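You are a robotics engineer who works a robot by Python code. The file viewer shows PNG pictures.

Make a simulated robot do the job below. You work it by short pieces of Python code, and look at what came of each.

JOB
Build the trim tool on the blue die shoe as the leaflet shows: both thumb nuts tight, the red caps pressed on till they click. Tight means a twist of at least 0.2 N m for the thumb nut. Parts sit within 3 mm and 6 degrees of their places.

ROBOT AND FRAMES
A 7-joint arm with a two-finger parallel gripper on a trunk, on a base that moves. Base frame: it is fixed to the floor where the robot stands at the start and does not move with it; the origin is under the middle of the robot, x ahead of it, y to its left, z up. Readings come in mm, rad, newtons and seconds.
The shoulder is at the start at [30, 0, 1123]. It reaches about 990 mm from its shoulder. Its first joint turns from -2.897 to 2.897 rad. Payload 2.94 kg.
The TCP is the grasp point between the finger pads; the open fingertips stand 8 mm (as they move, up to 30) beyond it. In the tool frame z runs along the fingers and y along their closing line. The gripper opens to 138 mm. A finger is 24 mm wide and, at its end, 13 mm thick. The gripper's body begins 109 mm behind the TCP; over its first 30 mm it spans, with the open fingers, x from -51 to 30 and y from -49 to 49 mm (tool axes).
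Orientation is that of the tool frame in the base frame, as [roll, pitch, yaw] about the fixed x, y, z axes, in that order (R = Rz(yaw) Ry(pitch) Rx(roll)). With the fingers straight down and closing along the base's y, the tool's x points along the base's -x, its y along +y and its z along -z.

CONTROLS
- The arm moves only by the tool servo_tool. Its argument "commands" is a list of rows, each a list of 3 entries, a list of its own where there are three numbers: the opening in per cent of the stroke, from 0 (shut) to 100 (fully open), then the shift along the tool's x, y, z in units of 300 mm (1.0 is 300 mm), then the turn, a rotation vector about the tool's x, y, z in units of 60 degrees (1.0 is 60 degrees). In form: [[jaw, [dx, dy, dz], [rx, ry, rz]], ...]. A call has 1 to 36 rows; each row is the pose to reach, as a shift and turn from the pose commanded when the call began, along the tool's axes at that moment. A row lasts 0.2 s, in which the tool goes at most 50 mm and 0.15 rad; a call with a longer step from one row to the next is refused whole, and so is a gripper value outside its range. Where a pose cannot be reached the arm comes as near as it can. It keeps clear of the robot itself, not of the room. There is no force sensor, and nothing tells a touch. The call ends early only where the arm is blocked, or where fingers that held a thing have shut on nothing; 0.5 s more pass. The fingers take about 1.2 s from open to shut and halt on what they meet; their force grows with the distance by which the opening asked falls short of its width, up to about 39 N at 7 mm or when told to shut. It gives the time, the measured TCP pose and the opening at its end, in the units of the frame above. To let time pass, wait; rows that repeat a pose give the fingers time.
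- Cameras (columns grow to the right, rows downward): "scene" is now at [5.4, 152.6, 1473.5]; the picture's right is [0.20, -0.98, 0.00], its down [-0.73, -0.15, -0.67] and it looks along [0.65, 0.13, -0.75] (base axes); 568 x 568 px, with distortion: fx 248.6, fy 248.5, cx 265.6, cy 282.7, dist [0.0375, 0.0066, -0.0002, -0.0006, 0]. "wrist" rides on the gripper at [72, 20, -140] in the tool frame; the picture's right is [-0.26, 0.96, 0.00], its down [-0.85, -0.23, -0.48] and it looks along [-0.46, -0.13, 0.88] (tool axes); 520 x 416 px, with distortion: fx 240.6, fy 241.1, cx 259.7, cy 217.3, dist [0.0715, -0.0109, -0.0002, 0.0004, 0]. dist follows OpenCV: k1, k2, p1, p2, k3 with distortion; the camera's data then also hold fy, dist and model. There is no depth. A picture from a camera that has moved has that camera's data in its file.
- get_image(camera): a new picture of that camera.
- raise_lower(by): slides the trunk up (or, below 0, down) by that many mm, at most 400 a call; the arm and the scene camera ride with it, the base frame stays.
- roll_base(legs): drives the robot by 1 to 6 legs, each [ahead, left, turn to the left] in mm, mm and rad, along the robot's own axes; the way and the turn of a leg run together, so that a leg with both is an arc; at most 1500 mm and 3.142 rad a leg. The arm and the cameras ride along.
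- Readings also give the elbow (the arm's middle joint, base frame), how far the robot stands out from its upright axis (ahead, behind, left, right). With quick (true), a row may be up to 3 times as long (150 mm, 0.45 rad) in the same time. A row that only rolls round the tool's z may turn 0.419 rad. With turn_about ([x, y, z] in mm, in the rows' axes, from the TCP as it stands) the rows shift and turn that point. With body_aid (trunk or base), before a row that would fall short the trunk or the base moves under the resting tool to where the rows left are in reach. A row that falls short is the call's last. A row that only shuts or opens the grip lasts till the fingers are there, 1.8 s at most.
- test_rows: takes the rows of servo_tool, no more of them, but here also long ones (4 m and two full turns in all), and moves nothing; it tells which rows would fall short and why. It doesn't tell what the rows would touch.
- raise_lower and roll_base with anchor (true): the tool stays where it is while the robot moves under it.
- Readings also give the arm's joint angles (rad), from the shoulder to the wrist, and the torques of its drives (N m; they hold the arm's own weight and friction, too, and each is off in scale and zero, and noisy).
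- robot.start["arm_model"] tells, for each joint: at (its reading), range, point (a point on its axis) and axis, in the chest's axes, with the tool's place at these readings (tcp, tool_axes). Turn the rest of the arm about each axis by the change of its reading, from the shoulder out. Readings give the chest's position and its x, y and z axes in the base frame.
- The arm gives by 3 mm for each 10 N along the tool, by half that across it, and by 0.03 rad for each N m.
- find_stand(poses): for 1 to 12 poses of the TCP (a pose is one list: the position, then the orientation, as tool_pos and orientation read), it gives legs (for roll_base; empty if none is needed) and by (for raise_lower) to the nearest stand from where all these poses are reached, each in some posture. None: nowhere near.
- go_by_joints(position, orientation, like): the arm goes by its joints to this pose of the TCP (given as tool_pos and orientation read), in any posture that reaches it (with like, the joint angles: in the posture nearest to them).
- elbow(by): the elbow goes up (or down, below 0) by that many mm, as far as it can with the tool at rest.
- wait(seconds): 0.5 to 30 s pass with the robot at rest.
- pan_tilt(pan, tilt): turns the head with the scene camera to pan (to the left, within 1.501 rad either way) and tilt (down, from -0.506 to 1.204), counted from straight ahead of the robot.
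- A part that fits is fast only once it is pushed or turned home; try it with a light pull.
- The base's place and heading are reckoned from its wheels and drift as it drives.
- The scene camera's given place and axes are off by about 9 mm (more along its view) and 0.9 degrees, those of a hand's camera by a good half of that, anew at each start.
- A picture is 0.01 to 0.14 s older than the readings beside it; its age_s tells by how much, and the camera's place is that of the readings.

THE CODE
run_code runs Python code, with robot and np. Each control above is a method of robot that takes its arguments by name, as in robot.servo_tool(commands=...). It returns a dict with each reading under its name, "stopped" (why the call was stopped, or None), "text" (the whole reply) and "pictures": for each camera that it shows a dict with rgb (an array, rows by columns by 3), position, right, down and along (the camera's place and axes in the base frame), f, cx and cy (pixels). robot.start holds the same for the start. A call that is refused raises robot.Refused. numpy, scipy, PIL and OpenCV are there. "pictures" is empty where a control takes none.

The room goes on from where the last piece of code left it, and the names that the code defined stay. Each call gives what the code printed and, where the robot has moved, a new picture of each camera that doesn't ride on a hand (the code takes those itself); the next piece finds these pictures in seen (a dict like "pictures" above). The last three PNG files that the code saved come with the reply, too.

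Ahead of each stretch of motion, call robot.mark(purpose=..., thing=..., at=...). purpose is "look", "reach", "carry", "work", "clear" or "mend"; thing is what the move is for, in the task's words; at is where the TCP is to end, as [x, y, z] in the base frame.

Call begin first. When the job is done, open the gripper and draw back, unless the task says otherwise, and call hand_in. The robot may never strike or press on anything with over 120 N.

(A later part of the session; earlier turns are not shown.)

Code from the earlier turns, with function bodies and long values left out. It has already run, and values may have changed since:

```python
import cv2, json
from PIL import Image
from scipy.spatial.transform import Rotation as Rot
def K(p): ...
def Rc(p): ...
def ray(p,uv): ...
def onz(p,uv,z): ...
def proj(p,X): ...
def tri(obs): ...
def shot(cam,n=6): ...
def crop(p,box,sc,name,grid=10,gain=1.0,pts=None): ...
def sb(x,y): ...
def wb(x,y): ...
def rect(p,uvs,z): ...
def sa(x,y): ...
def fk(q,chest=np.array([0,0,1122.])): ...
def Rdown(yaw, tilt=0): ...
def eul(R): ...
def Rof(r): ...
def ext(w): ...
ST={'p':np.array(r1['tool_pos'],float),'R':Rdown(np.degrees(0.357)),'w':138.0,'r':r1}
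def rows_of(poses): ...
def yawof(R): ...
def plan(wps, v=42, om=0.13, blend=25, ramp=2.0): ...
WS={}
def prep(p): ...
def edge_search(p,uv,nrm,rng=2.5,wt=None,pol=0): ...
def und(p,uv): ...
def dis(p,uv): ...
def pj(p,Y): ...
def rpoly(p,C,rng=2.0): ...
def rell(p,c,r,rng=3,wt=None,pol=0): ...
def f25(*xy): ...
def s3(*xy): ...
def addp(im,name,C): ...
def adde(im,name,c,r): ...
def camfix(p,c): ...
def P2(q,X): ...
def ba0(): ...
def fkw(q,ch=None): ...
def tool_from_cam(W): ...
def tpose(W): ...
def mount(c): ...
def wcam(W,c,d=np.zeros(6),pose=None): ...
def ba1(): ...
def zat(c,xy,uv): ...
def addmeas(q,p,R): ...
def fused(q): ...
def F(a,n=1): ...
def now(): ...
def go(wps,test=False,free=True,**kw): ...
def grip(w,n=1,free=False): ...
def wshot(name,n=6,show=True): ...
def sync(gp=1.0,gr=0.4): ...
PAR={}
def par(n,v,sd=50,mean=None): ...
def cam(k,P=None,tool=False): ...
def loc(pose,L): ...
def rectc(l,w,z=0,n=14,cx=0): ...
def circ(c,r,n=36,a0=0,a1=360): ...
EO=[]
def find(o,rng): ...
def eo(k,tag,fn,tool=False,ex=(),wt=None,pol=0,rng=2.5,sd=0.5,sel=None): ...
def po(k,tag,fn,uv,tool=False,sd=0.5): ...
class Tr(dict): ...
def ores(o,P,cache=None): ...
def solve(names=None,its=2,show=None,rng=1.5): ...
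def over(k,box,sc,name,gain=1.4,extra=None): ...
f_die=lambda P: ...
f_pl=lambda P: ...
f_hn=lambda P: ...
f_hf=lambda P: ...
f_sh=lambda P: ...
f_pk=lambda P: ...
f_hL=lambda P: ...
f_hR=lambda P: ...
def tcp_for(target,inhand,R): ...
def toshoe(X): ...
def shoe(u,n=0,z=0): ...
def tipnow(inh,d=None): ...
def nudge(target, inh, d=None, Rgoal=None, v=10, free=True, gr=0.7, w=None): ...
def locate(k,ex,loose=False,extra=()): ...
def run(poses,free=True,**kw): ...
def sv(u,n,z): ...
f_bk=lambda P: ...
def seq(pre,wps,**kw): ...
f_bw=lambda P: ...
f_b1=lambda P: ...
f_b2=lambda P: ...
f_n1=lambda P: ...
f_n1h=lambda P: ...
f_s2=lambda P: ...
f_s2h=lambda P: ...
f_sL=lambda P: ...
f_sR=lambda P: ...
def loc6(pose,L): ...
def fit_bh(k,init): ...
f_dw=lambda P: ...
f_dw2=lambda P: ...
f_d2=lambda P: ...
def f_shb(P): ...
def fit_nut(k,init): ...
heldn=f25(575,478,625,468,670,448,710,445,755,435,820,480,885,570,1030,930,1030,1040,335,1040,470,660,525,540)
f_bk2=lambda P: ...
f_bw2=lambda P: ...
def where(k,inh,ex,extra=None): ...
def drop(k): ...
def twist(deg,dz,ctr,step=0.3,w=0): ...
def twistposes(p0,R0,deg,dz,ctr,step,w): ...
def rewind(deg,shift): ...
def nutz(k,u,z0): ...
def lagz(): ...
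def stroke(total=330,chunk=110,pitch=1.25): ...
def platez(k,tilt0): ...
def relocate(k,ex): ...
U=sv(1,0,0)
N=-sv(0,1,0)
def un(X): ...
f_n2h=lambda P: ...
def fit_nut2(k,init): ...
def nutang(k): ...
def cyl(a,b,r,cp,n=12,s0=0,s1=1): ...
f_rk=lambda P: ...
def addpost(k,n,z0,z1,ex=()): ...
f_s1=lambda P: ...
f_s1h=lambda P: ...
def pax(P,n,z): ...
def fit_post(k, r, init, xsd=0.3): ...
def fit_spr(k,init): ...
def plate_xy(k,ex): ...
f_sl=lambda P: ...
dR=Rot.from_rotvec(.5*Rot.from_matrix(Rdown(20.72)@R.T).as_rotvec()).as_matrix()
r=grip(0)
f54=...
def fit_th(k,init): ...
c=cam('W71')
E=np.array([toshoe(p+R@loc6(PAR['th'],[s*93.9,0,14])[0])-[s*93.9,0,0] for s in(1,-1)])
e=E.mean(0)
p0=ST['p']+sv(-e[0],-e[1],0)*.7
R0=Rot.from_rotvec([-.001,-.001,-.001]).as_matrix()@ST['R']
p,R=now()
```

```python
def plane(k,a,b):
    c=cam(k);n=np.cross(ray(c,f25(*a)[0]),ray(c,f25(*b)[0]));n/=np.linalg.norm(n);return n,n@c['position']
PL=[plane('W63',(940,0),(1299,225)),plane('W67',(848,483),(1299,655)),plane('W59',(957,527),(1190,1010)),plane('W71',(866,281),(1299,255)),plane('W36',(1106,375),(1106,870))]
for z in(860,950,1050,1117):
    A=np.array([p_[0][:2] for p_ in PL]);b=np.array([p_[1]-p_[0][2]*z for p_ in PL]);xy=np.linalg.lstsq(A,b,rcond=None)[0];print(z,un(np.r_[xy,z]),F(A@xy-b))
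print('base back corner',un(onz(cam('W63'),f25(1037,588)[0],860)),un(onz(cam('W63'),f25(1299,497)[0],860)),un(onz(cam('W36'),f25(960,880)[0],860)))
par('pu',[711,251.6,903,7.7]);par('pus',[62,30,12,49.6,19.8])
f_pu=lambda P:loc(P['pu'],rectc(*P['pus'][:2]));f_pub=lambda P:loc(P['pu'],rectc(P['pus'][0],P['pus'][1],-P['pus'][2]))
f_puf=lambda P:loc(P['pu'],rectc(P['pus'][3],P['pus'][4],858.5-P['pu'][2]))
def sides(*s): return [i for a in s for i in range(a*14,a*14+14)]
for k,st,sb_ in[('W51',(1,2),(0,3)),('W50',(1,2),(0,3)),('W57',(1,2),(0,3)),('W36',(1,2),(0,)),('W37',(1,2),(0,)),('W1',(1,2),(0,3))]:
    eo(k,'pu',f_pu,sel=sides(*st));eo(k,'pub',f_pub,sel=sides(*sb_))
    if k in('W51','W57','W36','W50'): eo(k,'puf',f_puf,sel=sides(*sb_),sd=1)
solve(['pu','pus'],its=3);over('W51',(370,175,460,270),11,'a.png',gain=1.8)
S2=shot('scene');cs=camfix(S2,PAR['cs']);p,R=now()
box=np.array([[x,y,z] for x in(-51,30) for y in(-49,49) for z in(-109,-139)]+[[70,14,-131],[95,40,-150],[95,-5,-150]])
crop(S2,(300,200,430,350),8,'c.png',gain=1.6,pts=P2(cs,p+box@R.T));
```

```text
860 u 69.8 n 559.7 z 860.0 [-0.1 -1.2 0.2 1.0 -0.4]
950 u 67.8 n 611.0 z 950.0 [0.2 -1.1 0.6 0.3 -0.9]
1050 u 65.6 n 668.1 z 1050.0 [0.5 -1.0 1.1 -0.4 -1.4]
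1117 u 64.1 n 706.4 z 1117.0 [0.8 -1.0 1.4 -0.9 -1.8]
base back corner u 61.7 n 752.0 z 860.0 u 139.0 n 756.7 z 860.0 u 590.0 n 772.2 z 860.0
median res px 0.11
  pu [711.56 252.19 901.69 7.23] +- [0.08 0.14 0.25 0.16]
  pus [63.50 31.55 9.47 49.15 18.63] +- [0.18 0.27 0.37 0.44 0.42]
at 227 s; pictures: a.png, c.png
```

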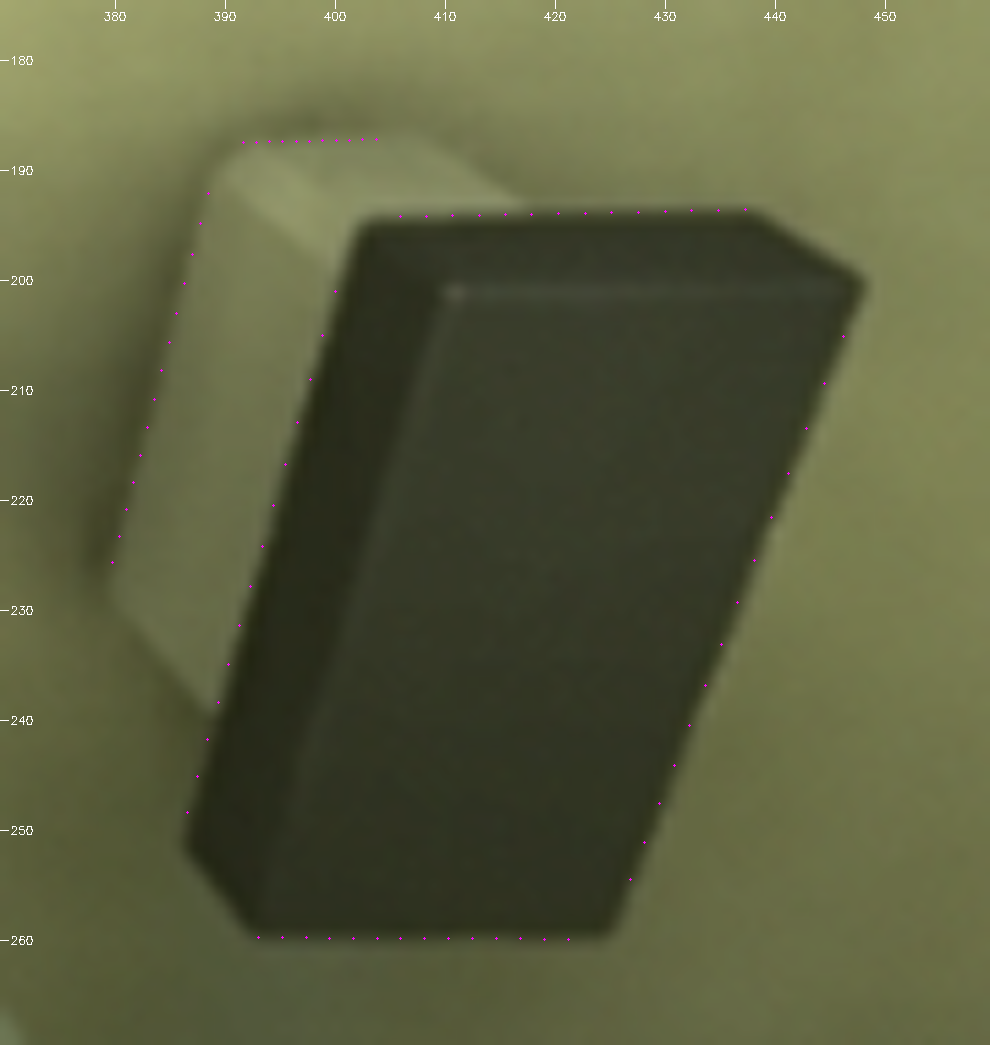

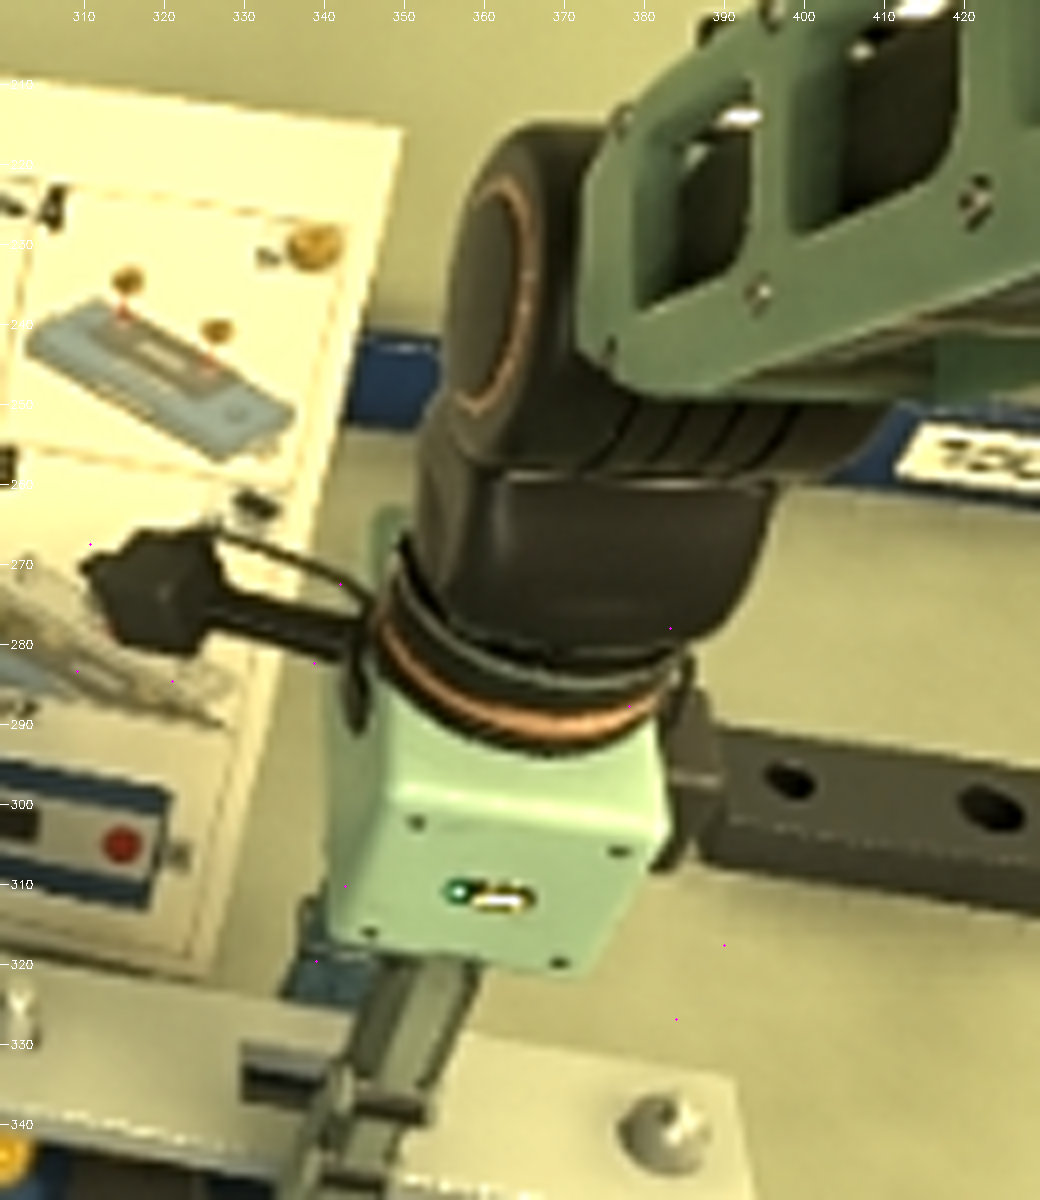

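```python
def UN(u,n,z): return U*u+N*n+np.array([0,0,z])
pT,RT=now();par('tp',np.r_[pT+RT@PAR['th'][:3],yawof(RT)-PAR['th'][5]],[2,2,1,1])
robot.mark(purpose='clear',thing='top plate',at=[float(v) for v in ST['p']+[0,0,60]])
p0=ST['p']+[0,0,1.5];R0=ST['R']
run([(p0,R0,70),(p0,R0,70)],free=False)
robot.mark(purpose='reach',thing='punch',at=[711.6,252.2,924])
pt=np.array([711.6,252.2,924.])+[.8,-.6,0];Rt=Rdown(7.1)
ps=plan([(p0+[0,0,62],R0,70),(UN(-28,570,1040),Rdown(-15),48),(pt+UN(-8,0,95),Rt,48),(pt+[0,0,22],Rt,48)],blend=14)
t=robot.test_rows(commands=rows_of(ps));print(len(ps),t['text'])
if 'every row is in reach' in t['text']:
    run(ps);k='W74';W74=wshot(k,show=False);par('d'+k,np.zeros(6),[.4,.4,.4,1,1,1])
    eo(k,'pu',f_pu,sel=sides(0,1));eo(k,'pub',f_pub,sel=sides(3));eo(k,'pu2',f_pu,sel=sides(2),sd=1);solve(['d'+k,'pu','pus'],show=['d'+k,'pu','pus'])
    p,R=cam(k)['T'];print(F(R.T@(PAR['pu'][:3]-p),2),F(R[:2,2]*1000));over(k,(0,0,520,416),2.5,'w.png',gain=1.5)
```

```text
t 227.4 at [420.1 214.3 968.6] yaw -68.78 w 69.9 | err [0.6 -0.1 1.2] [-2.1 2.5 2.7] | read err [0.7 -0.8 0.7] [-2.7 2.3 1.6] 
   q [-0.321, 0.082, -0.169, 2.335, 0.017, 0.728, 1.698] tq [0.2, -6.18, 0.11, -5.07, -0.06, -0.03, 0.1] dchest [0.7 -0.5 -0.4]
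17 every row is in reach
t 231.2 at [714.3 253.1 946.3] yaw 7.48 w 48.3 | err [1.9 1.5 0.3] [1.3 4.4 6.6] | read err [2.3 1.8 0.3] [1.9 5.3 6.7] 
   q [-0.07, 0.801, -0.171, 1.262, 0.141, 1.094, 0.112] tq [1.25, -16.16, -0.58, -5.54, 0.11, -0.13, -0.04] dchest [1.0 1.4 1.0]
   cam err [1.7 0.7 -0.1] [1.7 4.9 5.6]
median res px 0.13
  dW74 [-0.07 0.21 0.62 0.07 -0.11 -0.02] +- [0.15 0.20 0.32 0.99 0.99 0.99]
  pu [711.69 252.50 901.77 7.36] +- [0.08 0.14 0.24 0.15]
  pus [63.01 30.84 10.41 49.50 19.18] +- [0.17 0.25 0.35 0.44 0.42]
[2.32 -0.38 45.04] [-4.4 1.5]
at 231 s; pictures: scene, w.png
```

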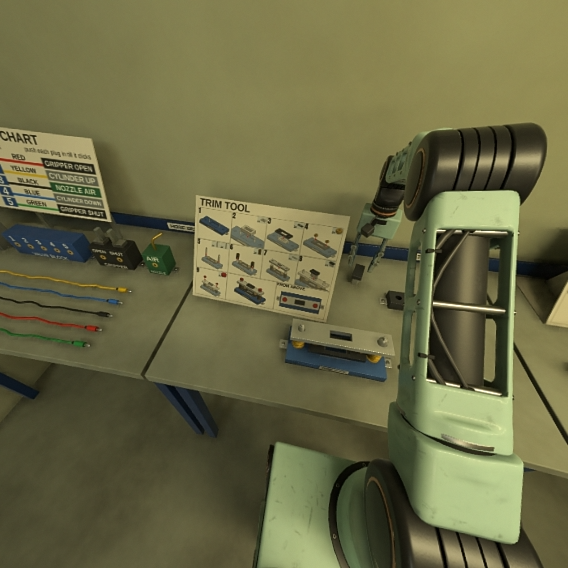

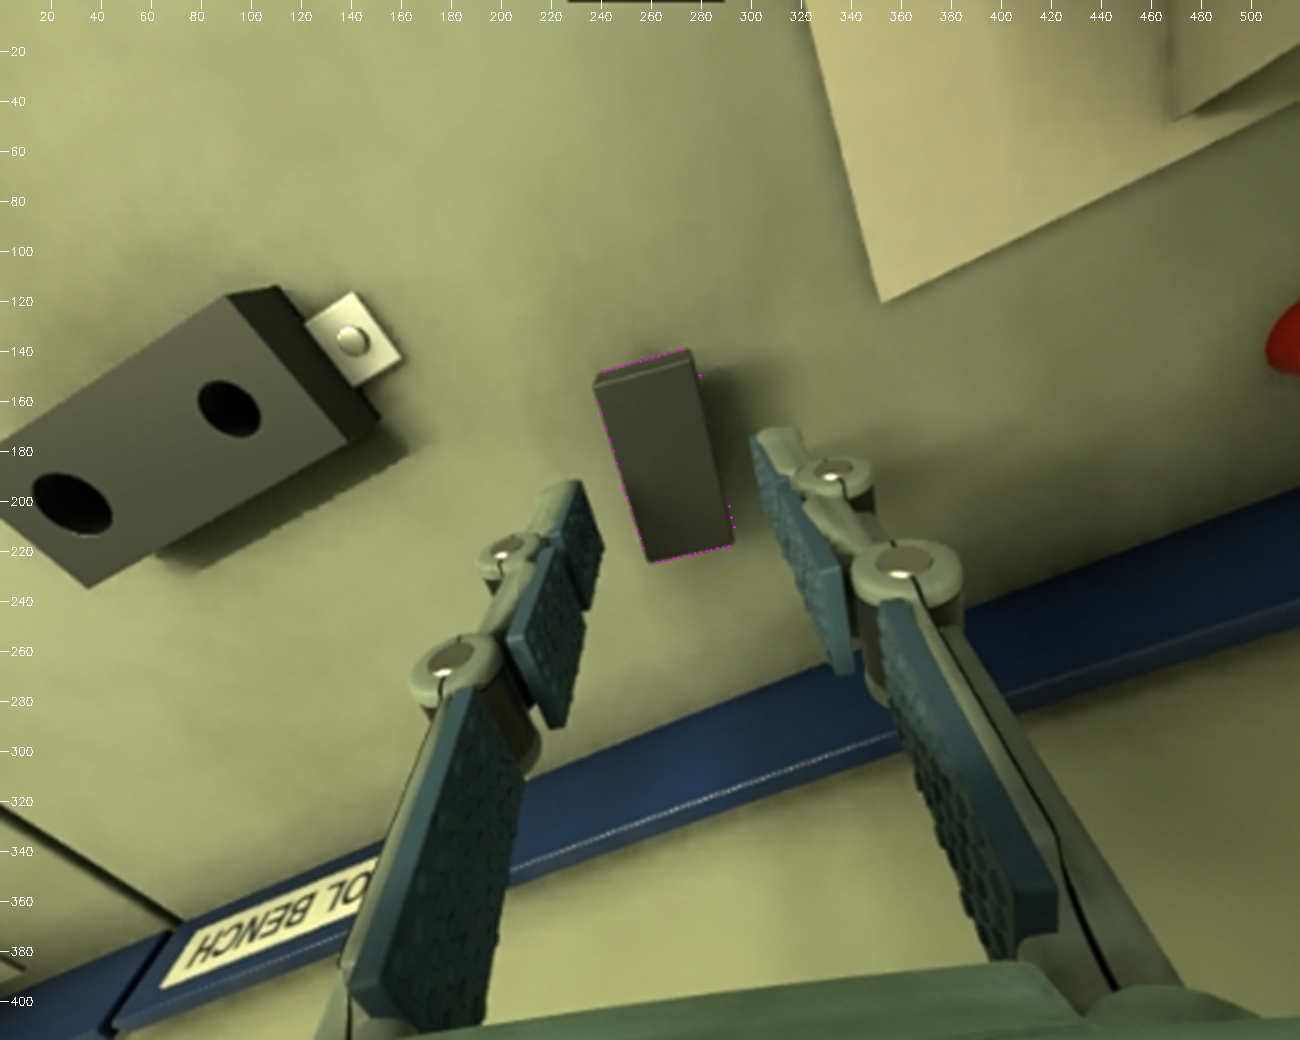

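```python
dR=Rot.from_rotvec(.6*Rot.from_matrix(Rdown(7.35)@R.T).as_rotvec()).as_matrix()
go([(ST['p']+np.array([712.0,252.3,924.2])-p,dR@ST['R'],44)],v=12,ramp=1.3)
k='W75';wshot(k,show=False);par('d'+k,np.zeros(6),[.4,.4,.4,1,1,1]);PAR['pus'][:2]=[62.4,30.2]
for k in('W74','W75'): eo(k,'pu',f_pu,sel=sides(0,1),rng=1.5);eo(k,'pub',f_pub,sel=sides(3),rng=1.5);eo(k,'pu2',f_pu,sel=sides(2),sd=.7,rng=1.2)
solve(['dW74','dW75','pu','pus'],show=['dW75','pu','pus'],rng=1.1)
p,R=cam('W75')['T'];pin=R.T@(PAR['pu'][:3]-p);pbot=R.T@(np.r_[PAR['pu'][:2],858.4]-p);print(F(pin,2),F(pbot,2))
r=grip(20);wshot('W76',show=False)
Image.fromarray(np.hstack([crop(WS[k],(220,135,320,260),7,'a.png',gain=1.8) for k in('W75','W76')])).save('a.png')
```

```text
t 232.4 at [710.9 252.1 923.8] yaw 7.11 w 44.5 | err [0.6 1.3 0.4] [0.3 -0.3 1.4] | read err [0.5 1.4 0.6] [1.8 -0.3 1.9] 
   q [-0.075, 0.815, -0.171, 1.306, 0.143, 1.03, 0.117] tq [1.28, -16.0, -0.26, -5.68, 0.12, -0.03, -0.05] dchest [0.9 1.3 1.0]
   cam err [0.9 0.0 -0.2] [-2.1 -0.3 1.7]
median res px 0.13
  dW75 [-0.55 0.73 0.15 0.11 0.00 0.01] +- [0.15 0.17 0.28 1.00 1.00 0.99]
  pu [711.66 252.41 902.00 7.36] +- [0.07 0.13 0.22 0.14]
  pus [62.79 30.57 10.71 49.51 19.01] +- [0.15 0.19 0.29 0.44 0.41]
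[-1.19 -0.36 21.90] [-1.07 -0.31 65.50]
t 233.1 at [711.4 251.9 923.7] yaw 7.19 w 30.0 | err [1.2 1.1 0.2] [1.8 -1.6 2.8] | read err [0.6 1.3 0.4] [1.8 -0.3 1.9] 
   q [-0.073, 0.815, -0.169, 1.306, 0.143, 1.028, 0.115] tq [0.76, -15.78, -0.81, -5.76, 0.14, 0.02, 0.08] dchest [0.9 1.3 1.0]
   cam err [1.0 -0.0 -0.5] [-1.2 -0.3 1.9]
at 233 s; pictures: scene, a.png
```

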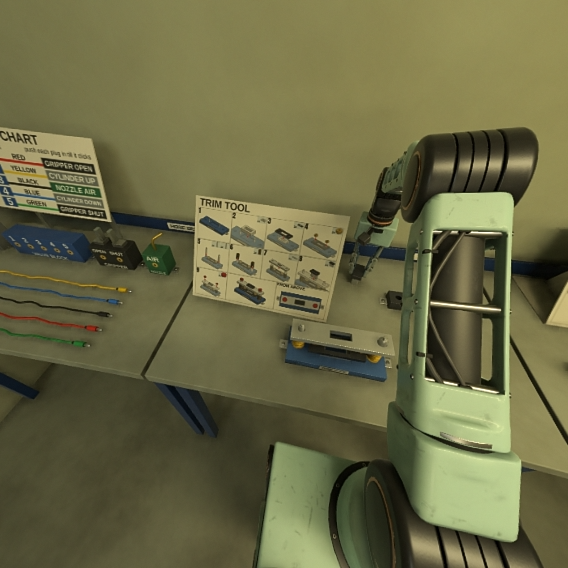

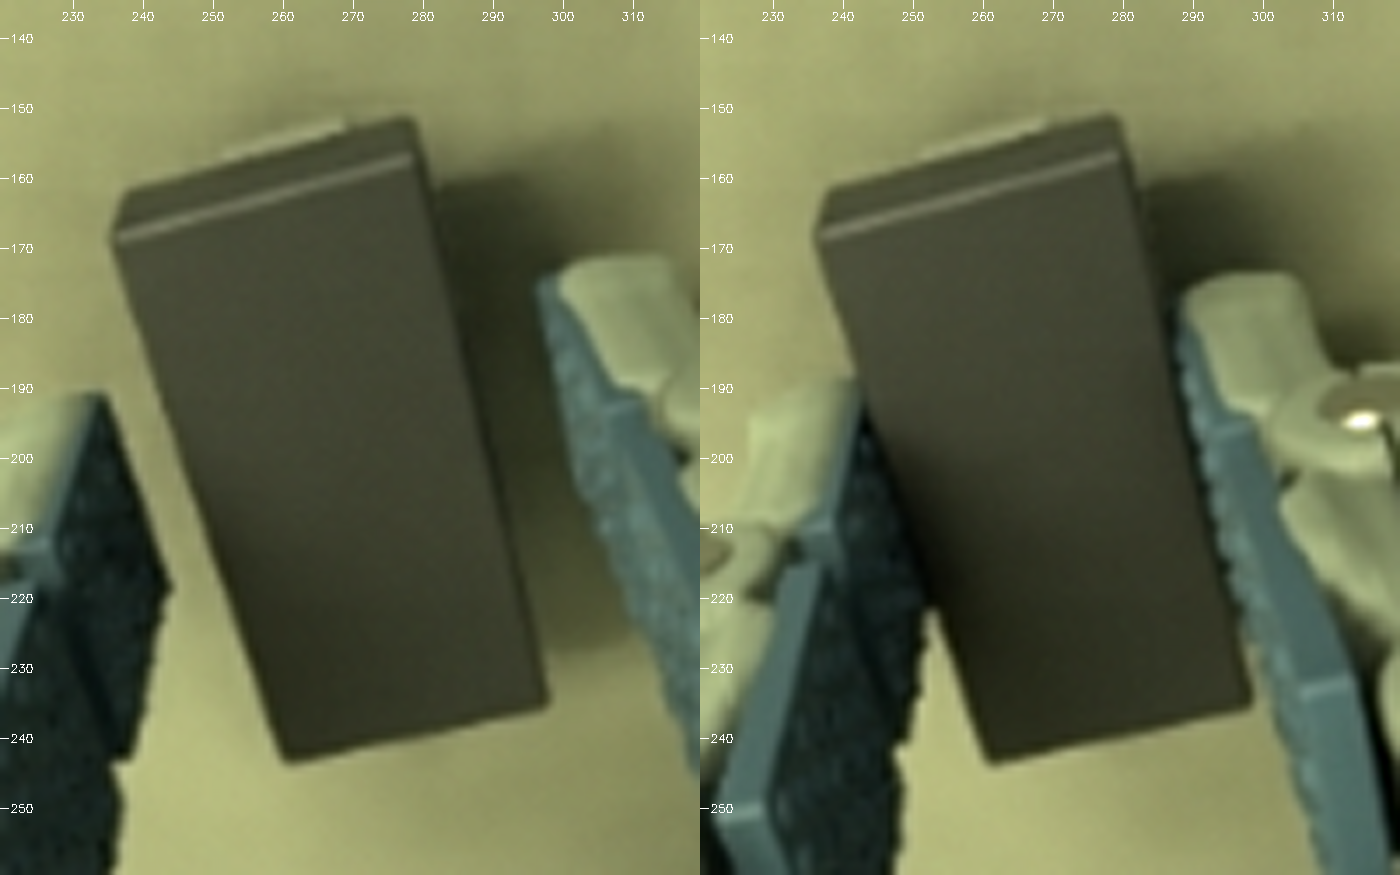

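```python
inh=np.array([-.8,0,65.5]);Rt=Rdown(PAR['tp'][3]-.15);pt=tcp_for(PAR['tp'][:3]+[0,0,5],inh,Rt)
robot.mark(purpose='carry',thing='punch',at=[float(v) for v in pt-[0,0,38]])
go([(ST['p']+UN(-10,0,130),ST['R'],20),(UN(-25,570,1070),Rdown(-20),20),(pt+[0,0,42],Rt,20),(pt,Rt,20)],blend=14)
W77=wshot('W77');crop(W77,(220,130,320,260),9,'a.png',gain=1.5);
```

```text
t 237.1 at [420.3 213.5 1021.6] yaw -69.04 w 30.0 | err [0.7 -0.4 1.4] [2.6 3.3 2.3] | read err [2.0 0.3 1.4] [2.2 2.6 2.8] 
   q [-0.346, -0.026, -0.194, 2.267, -0.002, 0.901, 1.716] tq [0.98, -6.79, 0.15, -6.42, 0.15, -0.04, -0.02] dchest [1.2 1.5 1.0]
   cam err [-0.4 -0.6 1.9] [2.8 4.9 2.2]
at 237 s; pictures: scene, w.png, a.png
```

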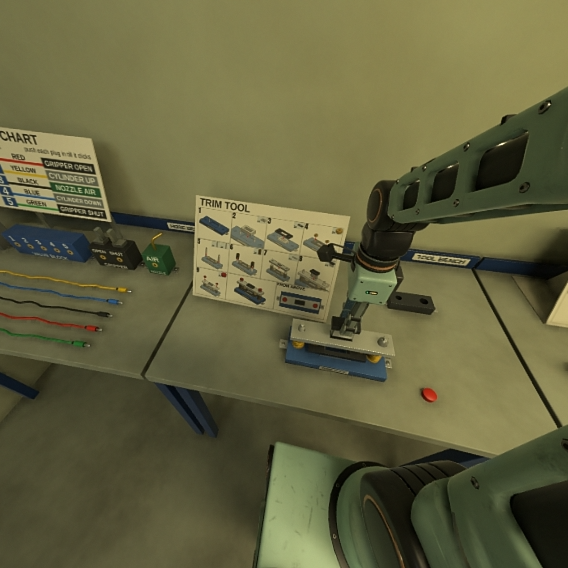

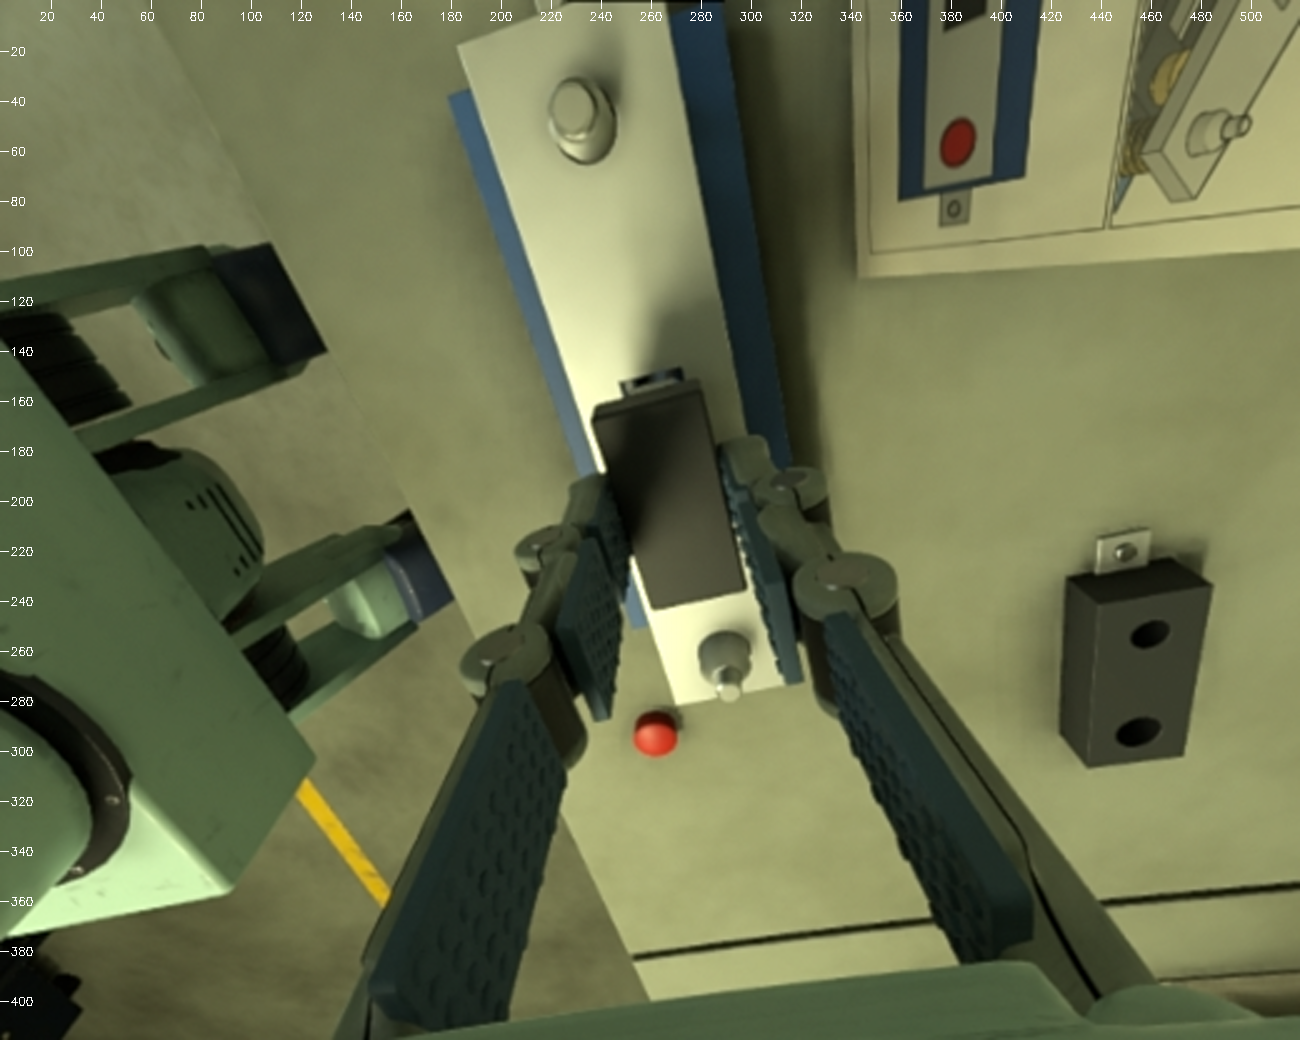

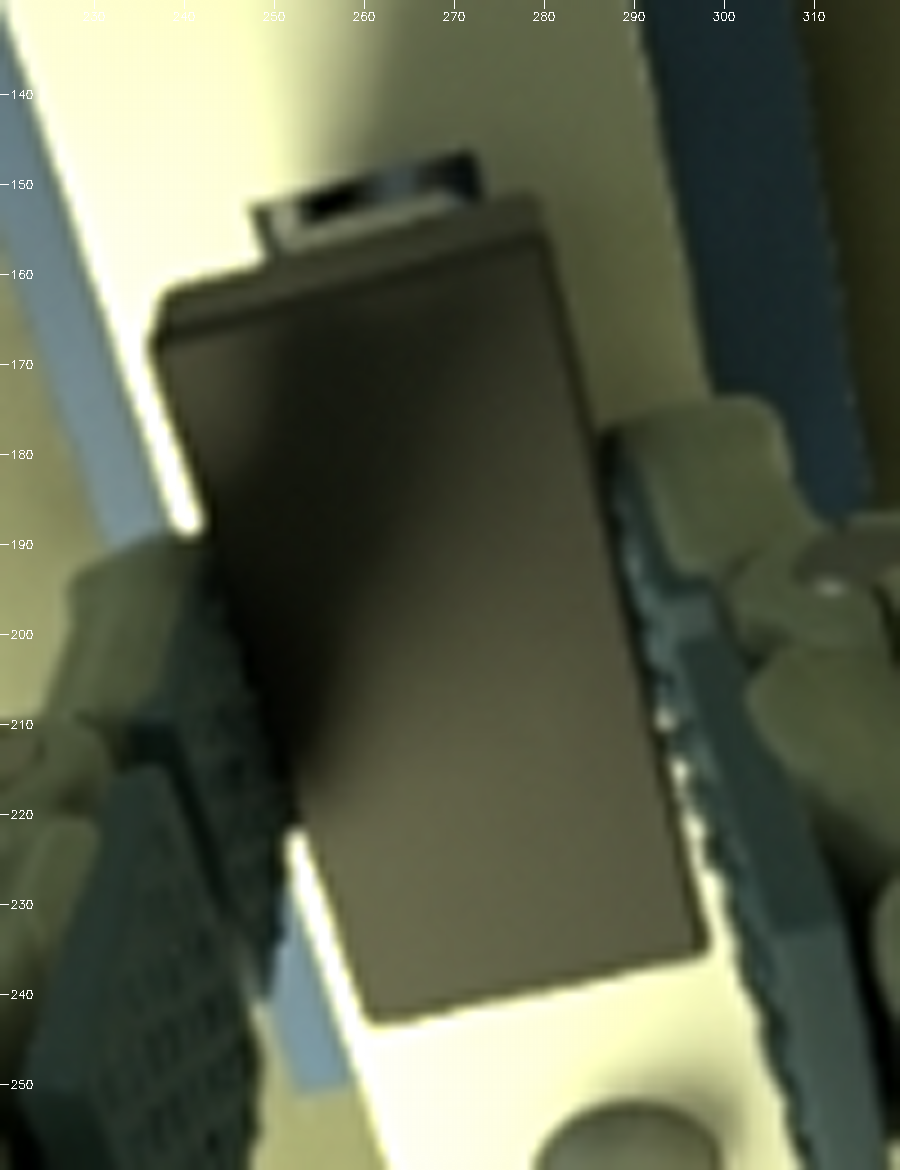

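```python
heldu=f25(570,478,600,470,590,405,700,378,712,435,765,430,830,480,900,570,1040,930,1040,1040,960,960,780,685,750,592,652,612,632,560,610,720,560,800,510,1040,360,1040,455,660,515,540)
f_tp=lambda P:loc(P['tp'],rectc(*P['pls'][:2],n=24));f_ts=lambda P:loc(P['tp'],rectc(*P['slot']))
def addtp(k,ex):
    par('d'+k,np.zeros(6),[.7,.7,.7,1.5,1.5,1.5]);eo(k,'tp',f_tp,ex=ex)
k='W77';addtp(k,[heldu]);eo(k,'ts',f_ts,sel=sides(3),ex=[])
c=cam(k);tpoly=P2(c,loc(PAR['tp'],[[-119,-28,0],[119,-28,0],[119,28,0],[-119,28,0]]));eo(k,'sh',f_sh,ex=[heldu,tpoly],sd=.8)
par('uh',[-.8,0,21,0],[2,1,2,1]);par('ub',[50,44.5],[.3,.6])
eo(k,'uh',lambda P:loc(P['uh'],rectc(62,30)),tool=True,sel=sides(0,3));eo('W76','uh',lambda P:loc(P['uh'],rectc(62,30)),tool=True,sel=sides(0,3))
for kk in('W76','W77'):
    eo(kk,'uh2',lambda P:loc(P['uh'],rectc(62,30,12)),tool=True,sel=[14,15,16,25,26,27],rng=1.5)
eo(k,'uh3',lambda P:loc(P['uh'],rectc(P['ub'][0],15,P['ub'][1])),tool=True,sel=sides(1),rng=1.2)
solve(['tp','d'+k,'uh','ub'],its=3,rng=1.1,show=['tp','d'+k,'uh','ub']);print('plate in shoe',F(toshoe(PAR['tp'][:3]),2))
inh=PAR['uh'][:3]+[0,0,PAR['ub'][1]]
def rel_tp(k,inh):
    p,R=cam(k)['T'];e=toshoe(p+R@inh)-toshoe(PAR['tp'][:3]);print('  REL PLATE',F(e,2),'dyaw %.2f'%(yawof(R)-PAR['uh'][3]-PAR['tp'][3]),'tilt',F(R[:2,2]*1000));return e
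e=rel_tp(k,inh);over(k,(228,138,290,180),18,'a.png',gain=1.3,extra=P2(cam(k),f_ts(PAR)[:56]))
```

```text
median res px 0.12
  tp [419.73 213.27 949.05 -68.95] +- [0.24 0.32 0.50 0.12]
  dW77 [0.19 -0.21 -0.30 0.54 0.04 -0.25] +- [0.28 0.35 0.48 1.23 1.39 1.40]
  uh [-0.71 -0.08 20.60 -0.22] +- [0.15 0.10 0.29 0.22]
  ub [50.03 44.56] +- [0.24 0.50]
plate in shoe [-0.51 -0.83 68.79]
  REL PLATE [-0.64 -0.40 7.17] dyaw 0.10 tilt [-3.5 3.1]
at 237 s; pictures: a.png
```

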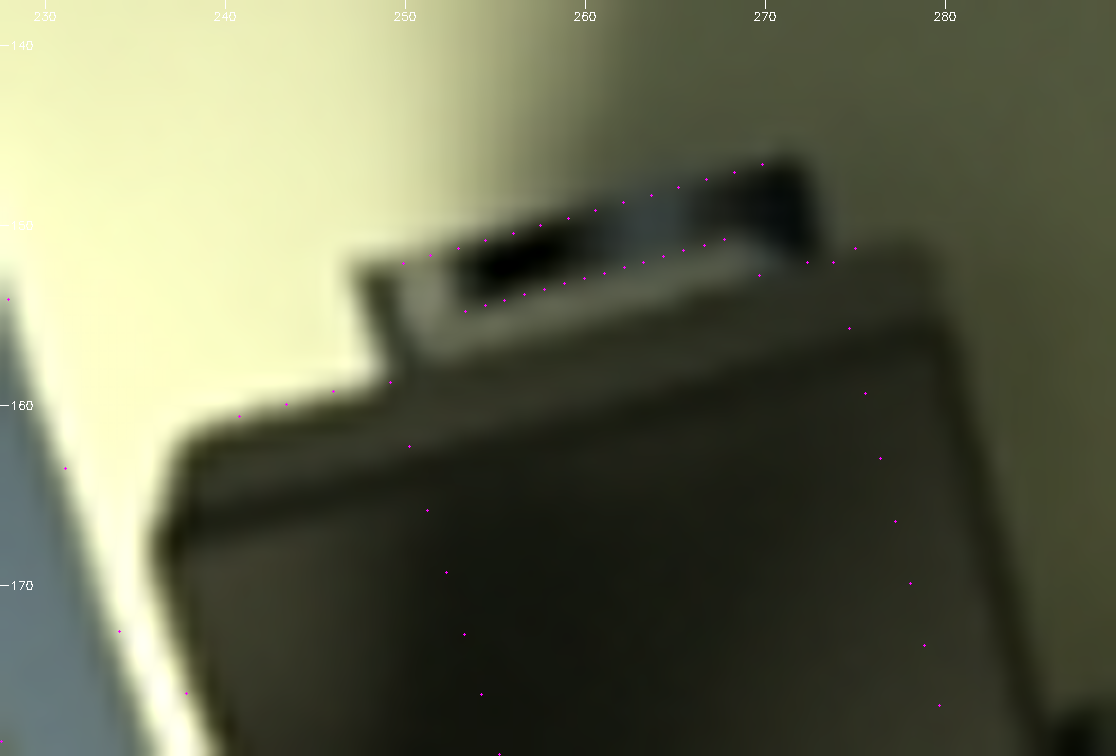

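```python
def where_tp(k):
    wshot(k,n=4,show=False);par('d'+k,np.zeros(6),[1.5,1.5,1.5,2,2,2]);eo(k,'tp',f_tp,ex=[heldu])
    tpoly=P2(cam(k),loc(PAR['tp'],[[-119,-28,0],[119,-28,0],[119,28,0],[-119,28,0]]));eo(k,'sh',f_sh,ex=[heldu,tpoly],sd=.8);solve(['d'+k],show=['d'+k]);return rel_tp(k,inh)
p0=ST['p']+sv(-e[0],-e[1],0)*.8;R0=ST['R']
run([(p0+[0,0,-z],R0,20) for z in(2,4,5.7)]);e=where_tp('W78');k='W78'
if np.abs(e[:2]).max()<.5:
    p0=ST['p']+sv(-e[0],-e[1],0)*.6
    run([(p0+[0,0,-z],R0,20) for z in(1.5,3,5)],free=False);e=where_tp('W79');k='W79'
crop(WS[k],(228,138,290,180),18,'a.png',gain=1.3);
```

```text
t 238.0 at [419.4 214.1 1015.0] yaw -69.06 w 30.0 | err [0.3 -0.2 0.4] [2.8 2.2 2.0] | read err [-0.1 0.1 -0.1] [2.2 2.6 2.8] 
   q [-0.346, -0.016, -0.192, 2.279, 0.0, 0.878, 1.717] tq [1.07, -6.24, 0.04, -5.72, 0.09, -0.19, -0.06] dchest [1.0 1.4 1.0]
   cam err [0.7 -0.6 0.2] [1.7 4.2 3.7]
median res px 0.11
  dW78 [-0.60 0.14 -0.48 -1.28 -0.49 0.02] +- [0.16 0.19 0.18 1.70 1.54 1.15]
  REL PLATE [0.61 0.62 0.25] dyaw 0.11 tilt [-1.8 1.4]
at 238 s; pictures: scene, a.png
```

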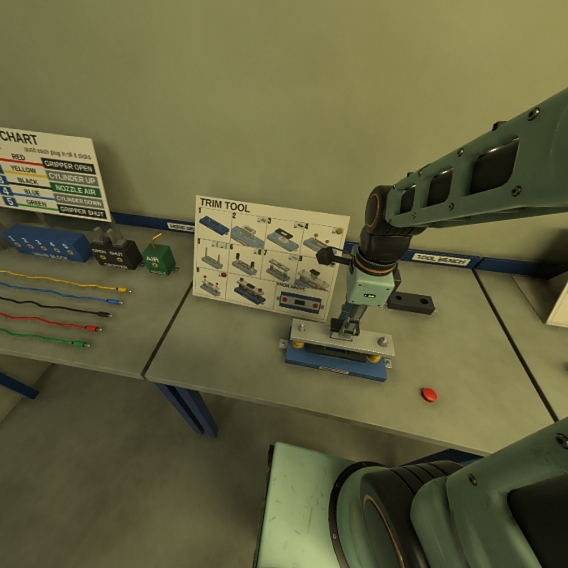

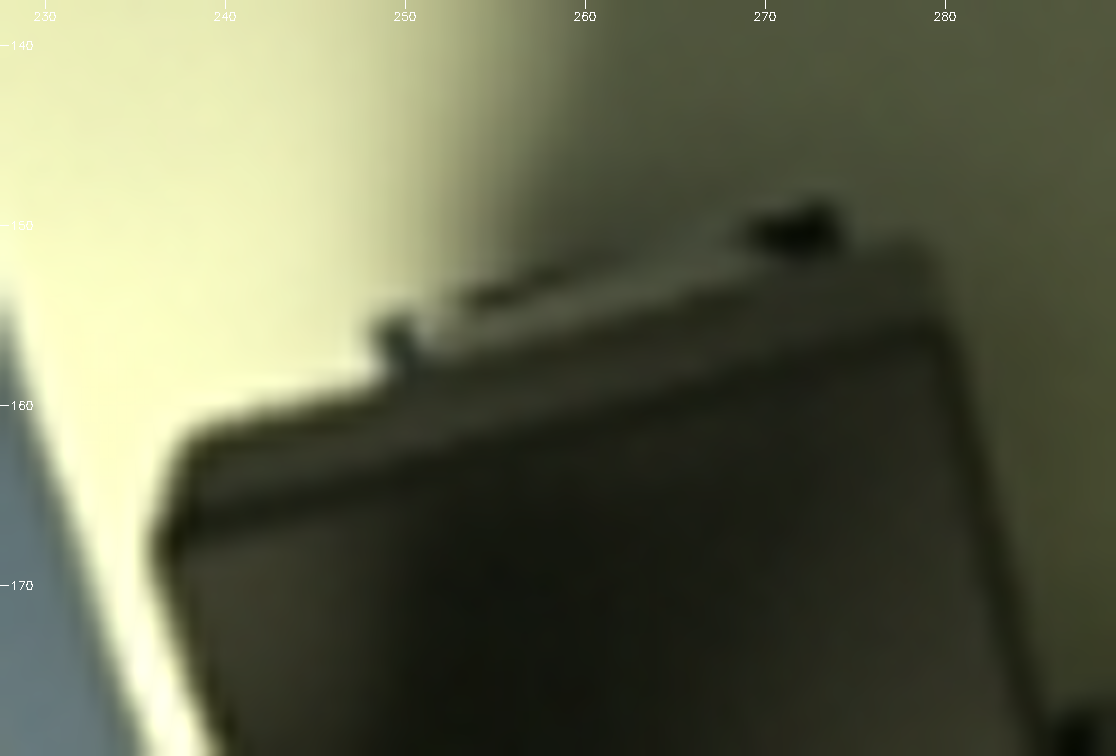

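```python
p0=ST['p']+sv(-.4,-.5,0)
run([(p0+[0,0,-z],R0,20) for z in(.3,2,4.5)],free=False);e=where_tp('W79');k='W79'
if e[2]<-2.5:
    go([(ST['p']+[0,0,-(33.6+e[2])],R0,20)],v=8,ramp=1.5,free=False);e=where_tp('W80');k='W80'
crop(WS[k],(0,0,520,416),2.5,'w.png',grid=20,gain=1.2);
```

```text
t 238.9 at [420.3 215.0 1010.9] yaw -68.99 w 30.0 | err [0.5 0.9 0.9] [2.5 3.1 3.2] | read err [0.8 1.6 1.2] [1.5 4.4 2.8] 
   q [-0.346, -0.005, -0.192, 2.281, 0.003, 0.866, 1.714] tq [0.94, -6.76, 0.25, -5.74, -0.02, -0.16, -0.05] dchest [1.2 1.5 1.0]
   cam err [1.7 0.5 0.7] [2.6 4.4 3.7]
median res px 0.10
  dW79 [-0.06 -0.47 -0.65 -1.36 -0.34 -0.32] +- [0.16 0.19 0.18 1.73 1.52 1.16]
  REL PLATE [0.39 -0.68 -3.95] dyaw 0.15 tilt [-2.8 1.1]
t 240.5 at [420.1 214.5 981.8] yaw -68.88 w 30.0 | err [0.3 0.5 1.4] [-2.7 -0.0 5.2] | read err [-0.6 1.0 1.8] [-0.7 -0.9 1.8] 
   q [-0.344, 0.052, -0.19, 2.321, 0.01, 0.77, 1.707] tq [0.76, -5.65, 0.24, -4.52, 0.41, -0.55, -0.22] dchest [0.7 1.3 1.1]
   cam err [0.7 1.3 3.0] [-0.1 -1.4 2.9]
median res px 0.12
  dW80 [0.06 -0.40 -0.35 -0.04 -1.70 -1.88] +- [0.19 0.53 0.33 1.82 1.47 1.11]
  REL PLATE [-0.25 -0.67 -32.79] dyaw 0.17 tilt [1.7 -2.7]
at 241 s; pictures: scene, w.png
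```

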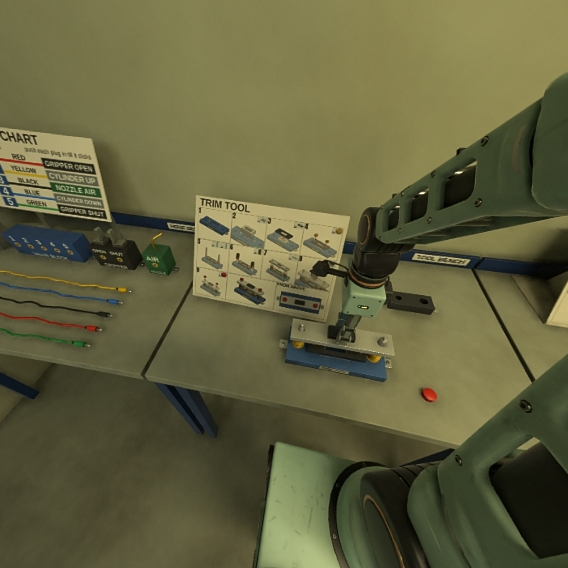

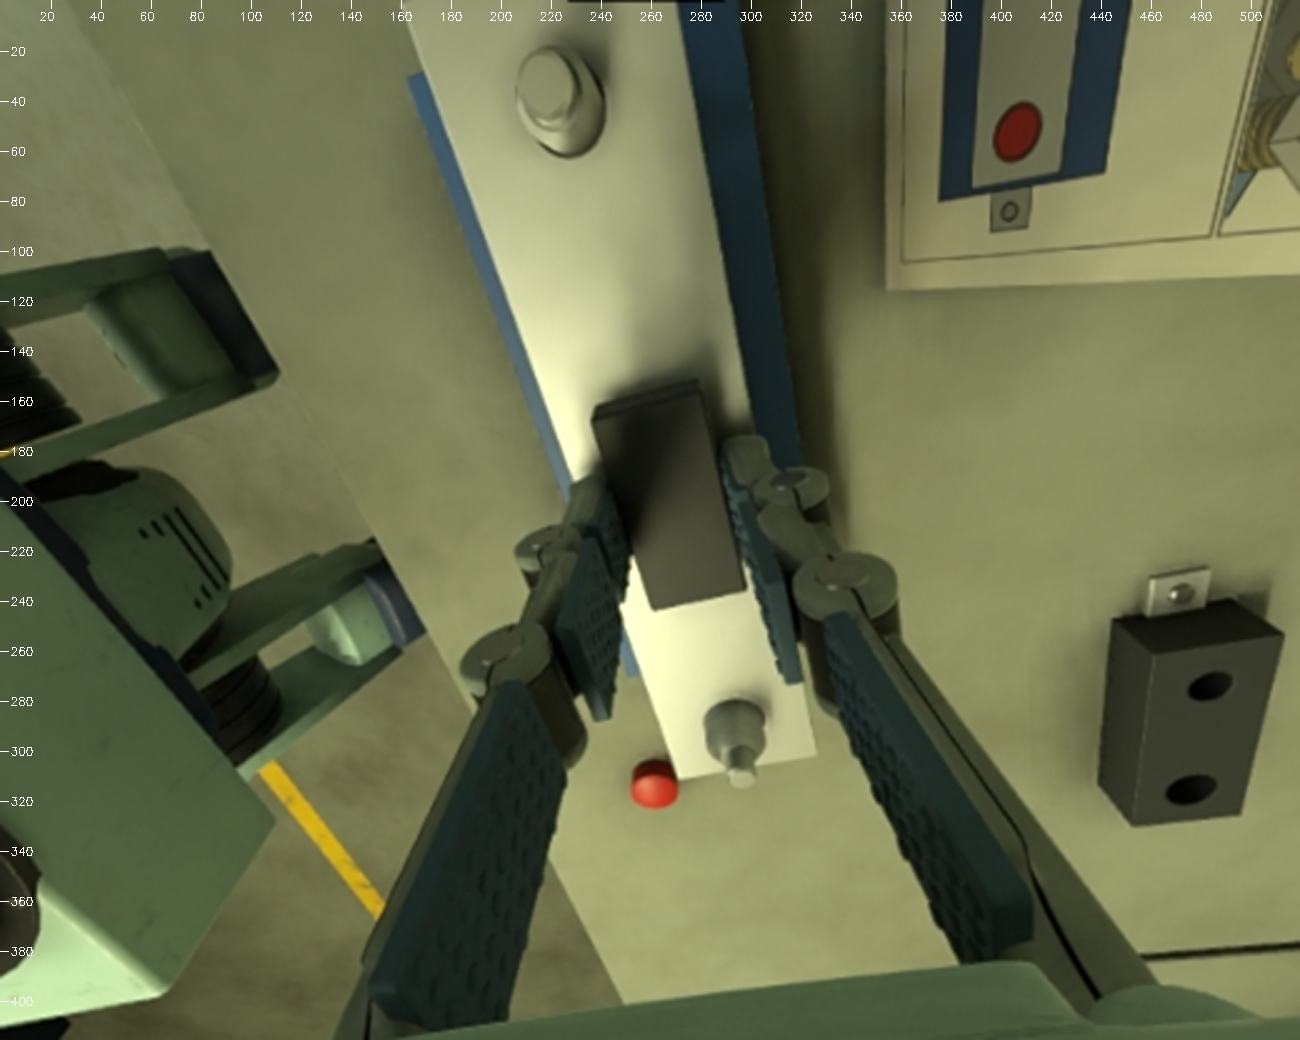

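```python
for k in('W78','W79'): drop(k)
for k in('W45','W39','W27','W49'): relocate(k,[heldn])
print(tri([(cam('W4'),f25(176,218)[0]),(cam('W45'),f25(1234,383)[0]),(cam('W46'),f25(112,62)[0]),(cam('W59'),f25(322,326)[0])]))
par('c1',[438.3,-9.3,874.5]);par('cs_',[14,858.4],[3,.5])
RED=[.7,-.7,0]
def arc(c,r,cp,near,n=20,half=80):
    a=np.degrees(np.arctan2(cp[1]-c[1],cp[0]-c[0]))+(0 if near else 180);return circ(c,r,n,a-half,a+half)
def addcap(k,n,rng=3):
    cp=cam(k)['position'];c0=PAR[n].copy();a=np.degrees(np.arctan2(cp[1]-c0[1],cp[0]-c0[0]))
    eo(k,n+'t',lambda P:circ(P[n],P['cs_'][0],20,a+100,a+260),wt=RED,pol=0,rng=rng);eo(k,n+'b',lambda P:circ(np.r_[P[n][:2],P['cs_'][1]],P['cs_'][0],20,a-80,a+80),wt=RED,rng=rng,sd=.8)
for k in('W4','W3','W45','W46','W59','W7','W27','W39','W49'): addcap(k,'c1')
solve(['c1','cs_'],its=3)
par('c2',[711,453.3,PAR['c1'][2]],[8,8,.3]);addcap('W36','c2')
solve(['c2'],its=3);addcap('W74','c2',4);solve(['c2'],its=3);print(un(PAR['c2']))
ims=[]
for k in('W4','W45','W7','W49'):
    c_=P2(cam(k),PAR['c1']-[0,0,6])[0];h={'W4':44,'W45':32,'W7':22,'W49':22}[k];over(k,(c_[0]-h,c_[1]-h,c_[0]+h,c_[1]+h),352/h/2*1.0,'a.png');ims.append(cv2.resize(np.array(Image.open('a.png')),(352,352)))
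Image.fromarray(np.hstack(ims)).save('a.png')
Image.fromarray(np.hstack([crop(WS['W73'],(195,2,250,67),9,'b.png',gain=1.3),crop(WS['W73'],(270,275,325,340),9,'b.png',gain=1.1)])).save('b.png')
print('R tip',tri([(cam('W80'),f25(741,777)[0]),(cam('W77'),f25(729,693)[0])]))
```

```text
median res px 0.13
median res px 0.09
median res px 0.08
median res px 0.08
(array([438.4, -10. , 870.4]), [array([0.7, 1. ]), array([-1.7,  1.4]), array([ 0.5, -0. ]), array([-0.7,  0.8])])
median res px 0.18
  c1 [438.55 -10.56 870.46] +- [0.06 0.09 0.13]
  cs_ [13.84 858.77] +- [0.08 0.24]
median res px 0.13
  c2 [710.37 463.52 870.22] +- [0.34 0.42 0.27]
median res px 0.18
  c2 [710.13 464.33 869.98] +- [0.28 0.20 0.24]
u 179.1 n 829.3 z 870.0
R tip (array([453.6, 122.6, 970.4]), [array([-0.,  0.]), array([ 0., -0.])])
at 241 s; pictures: a.png, b.png
```

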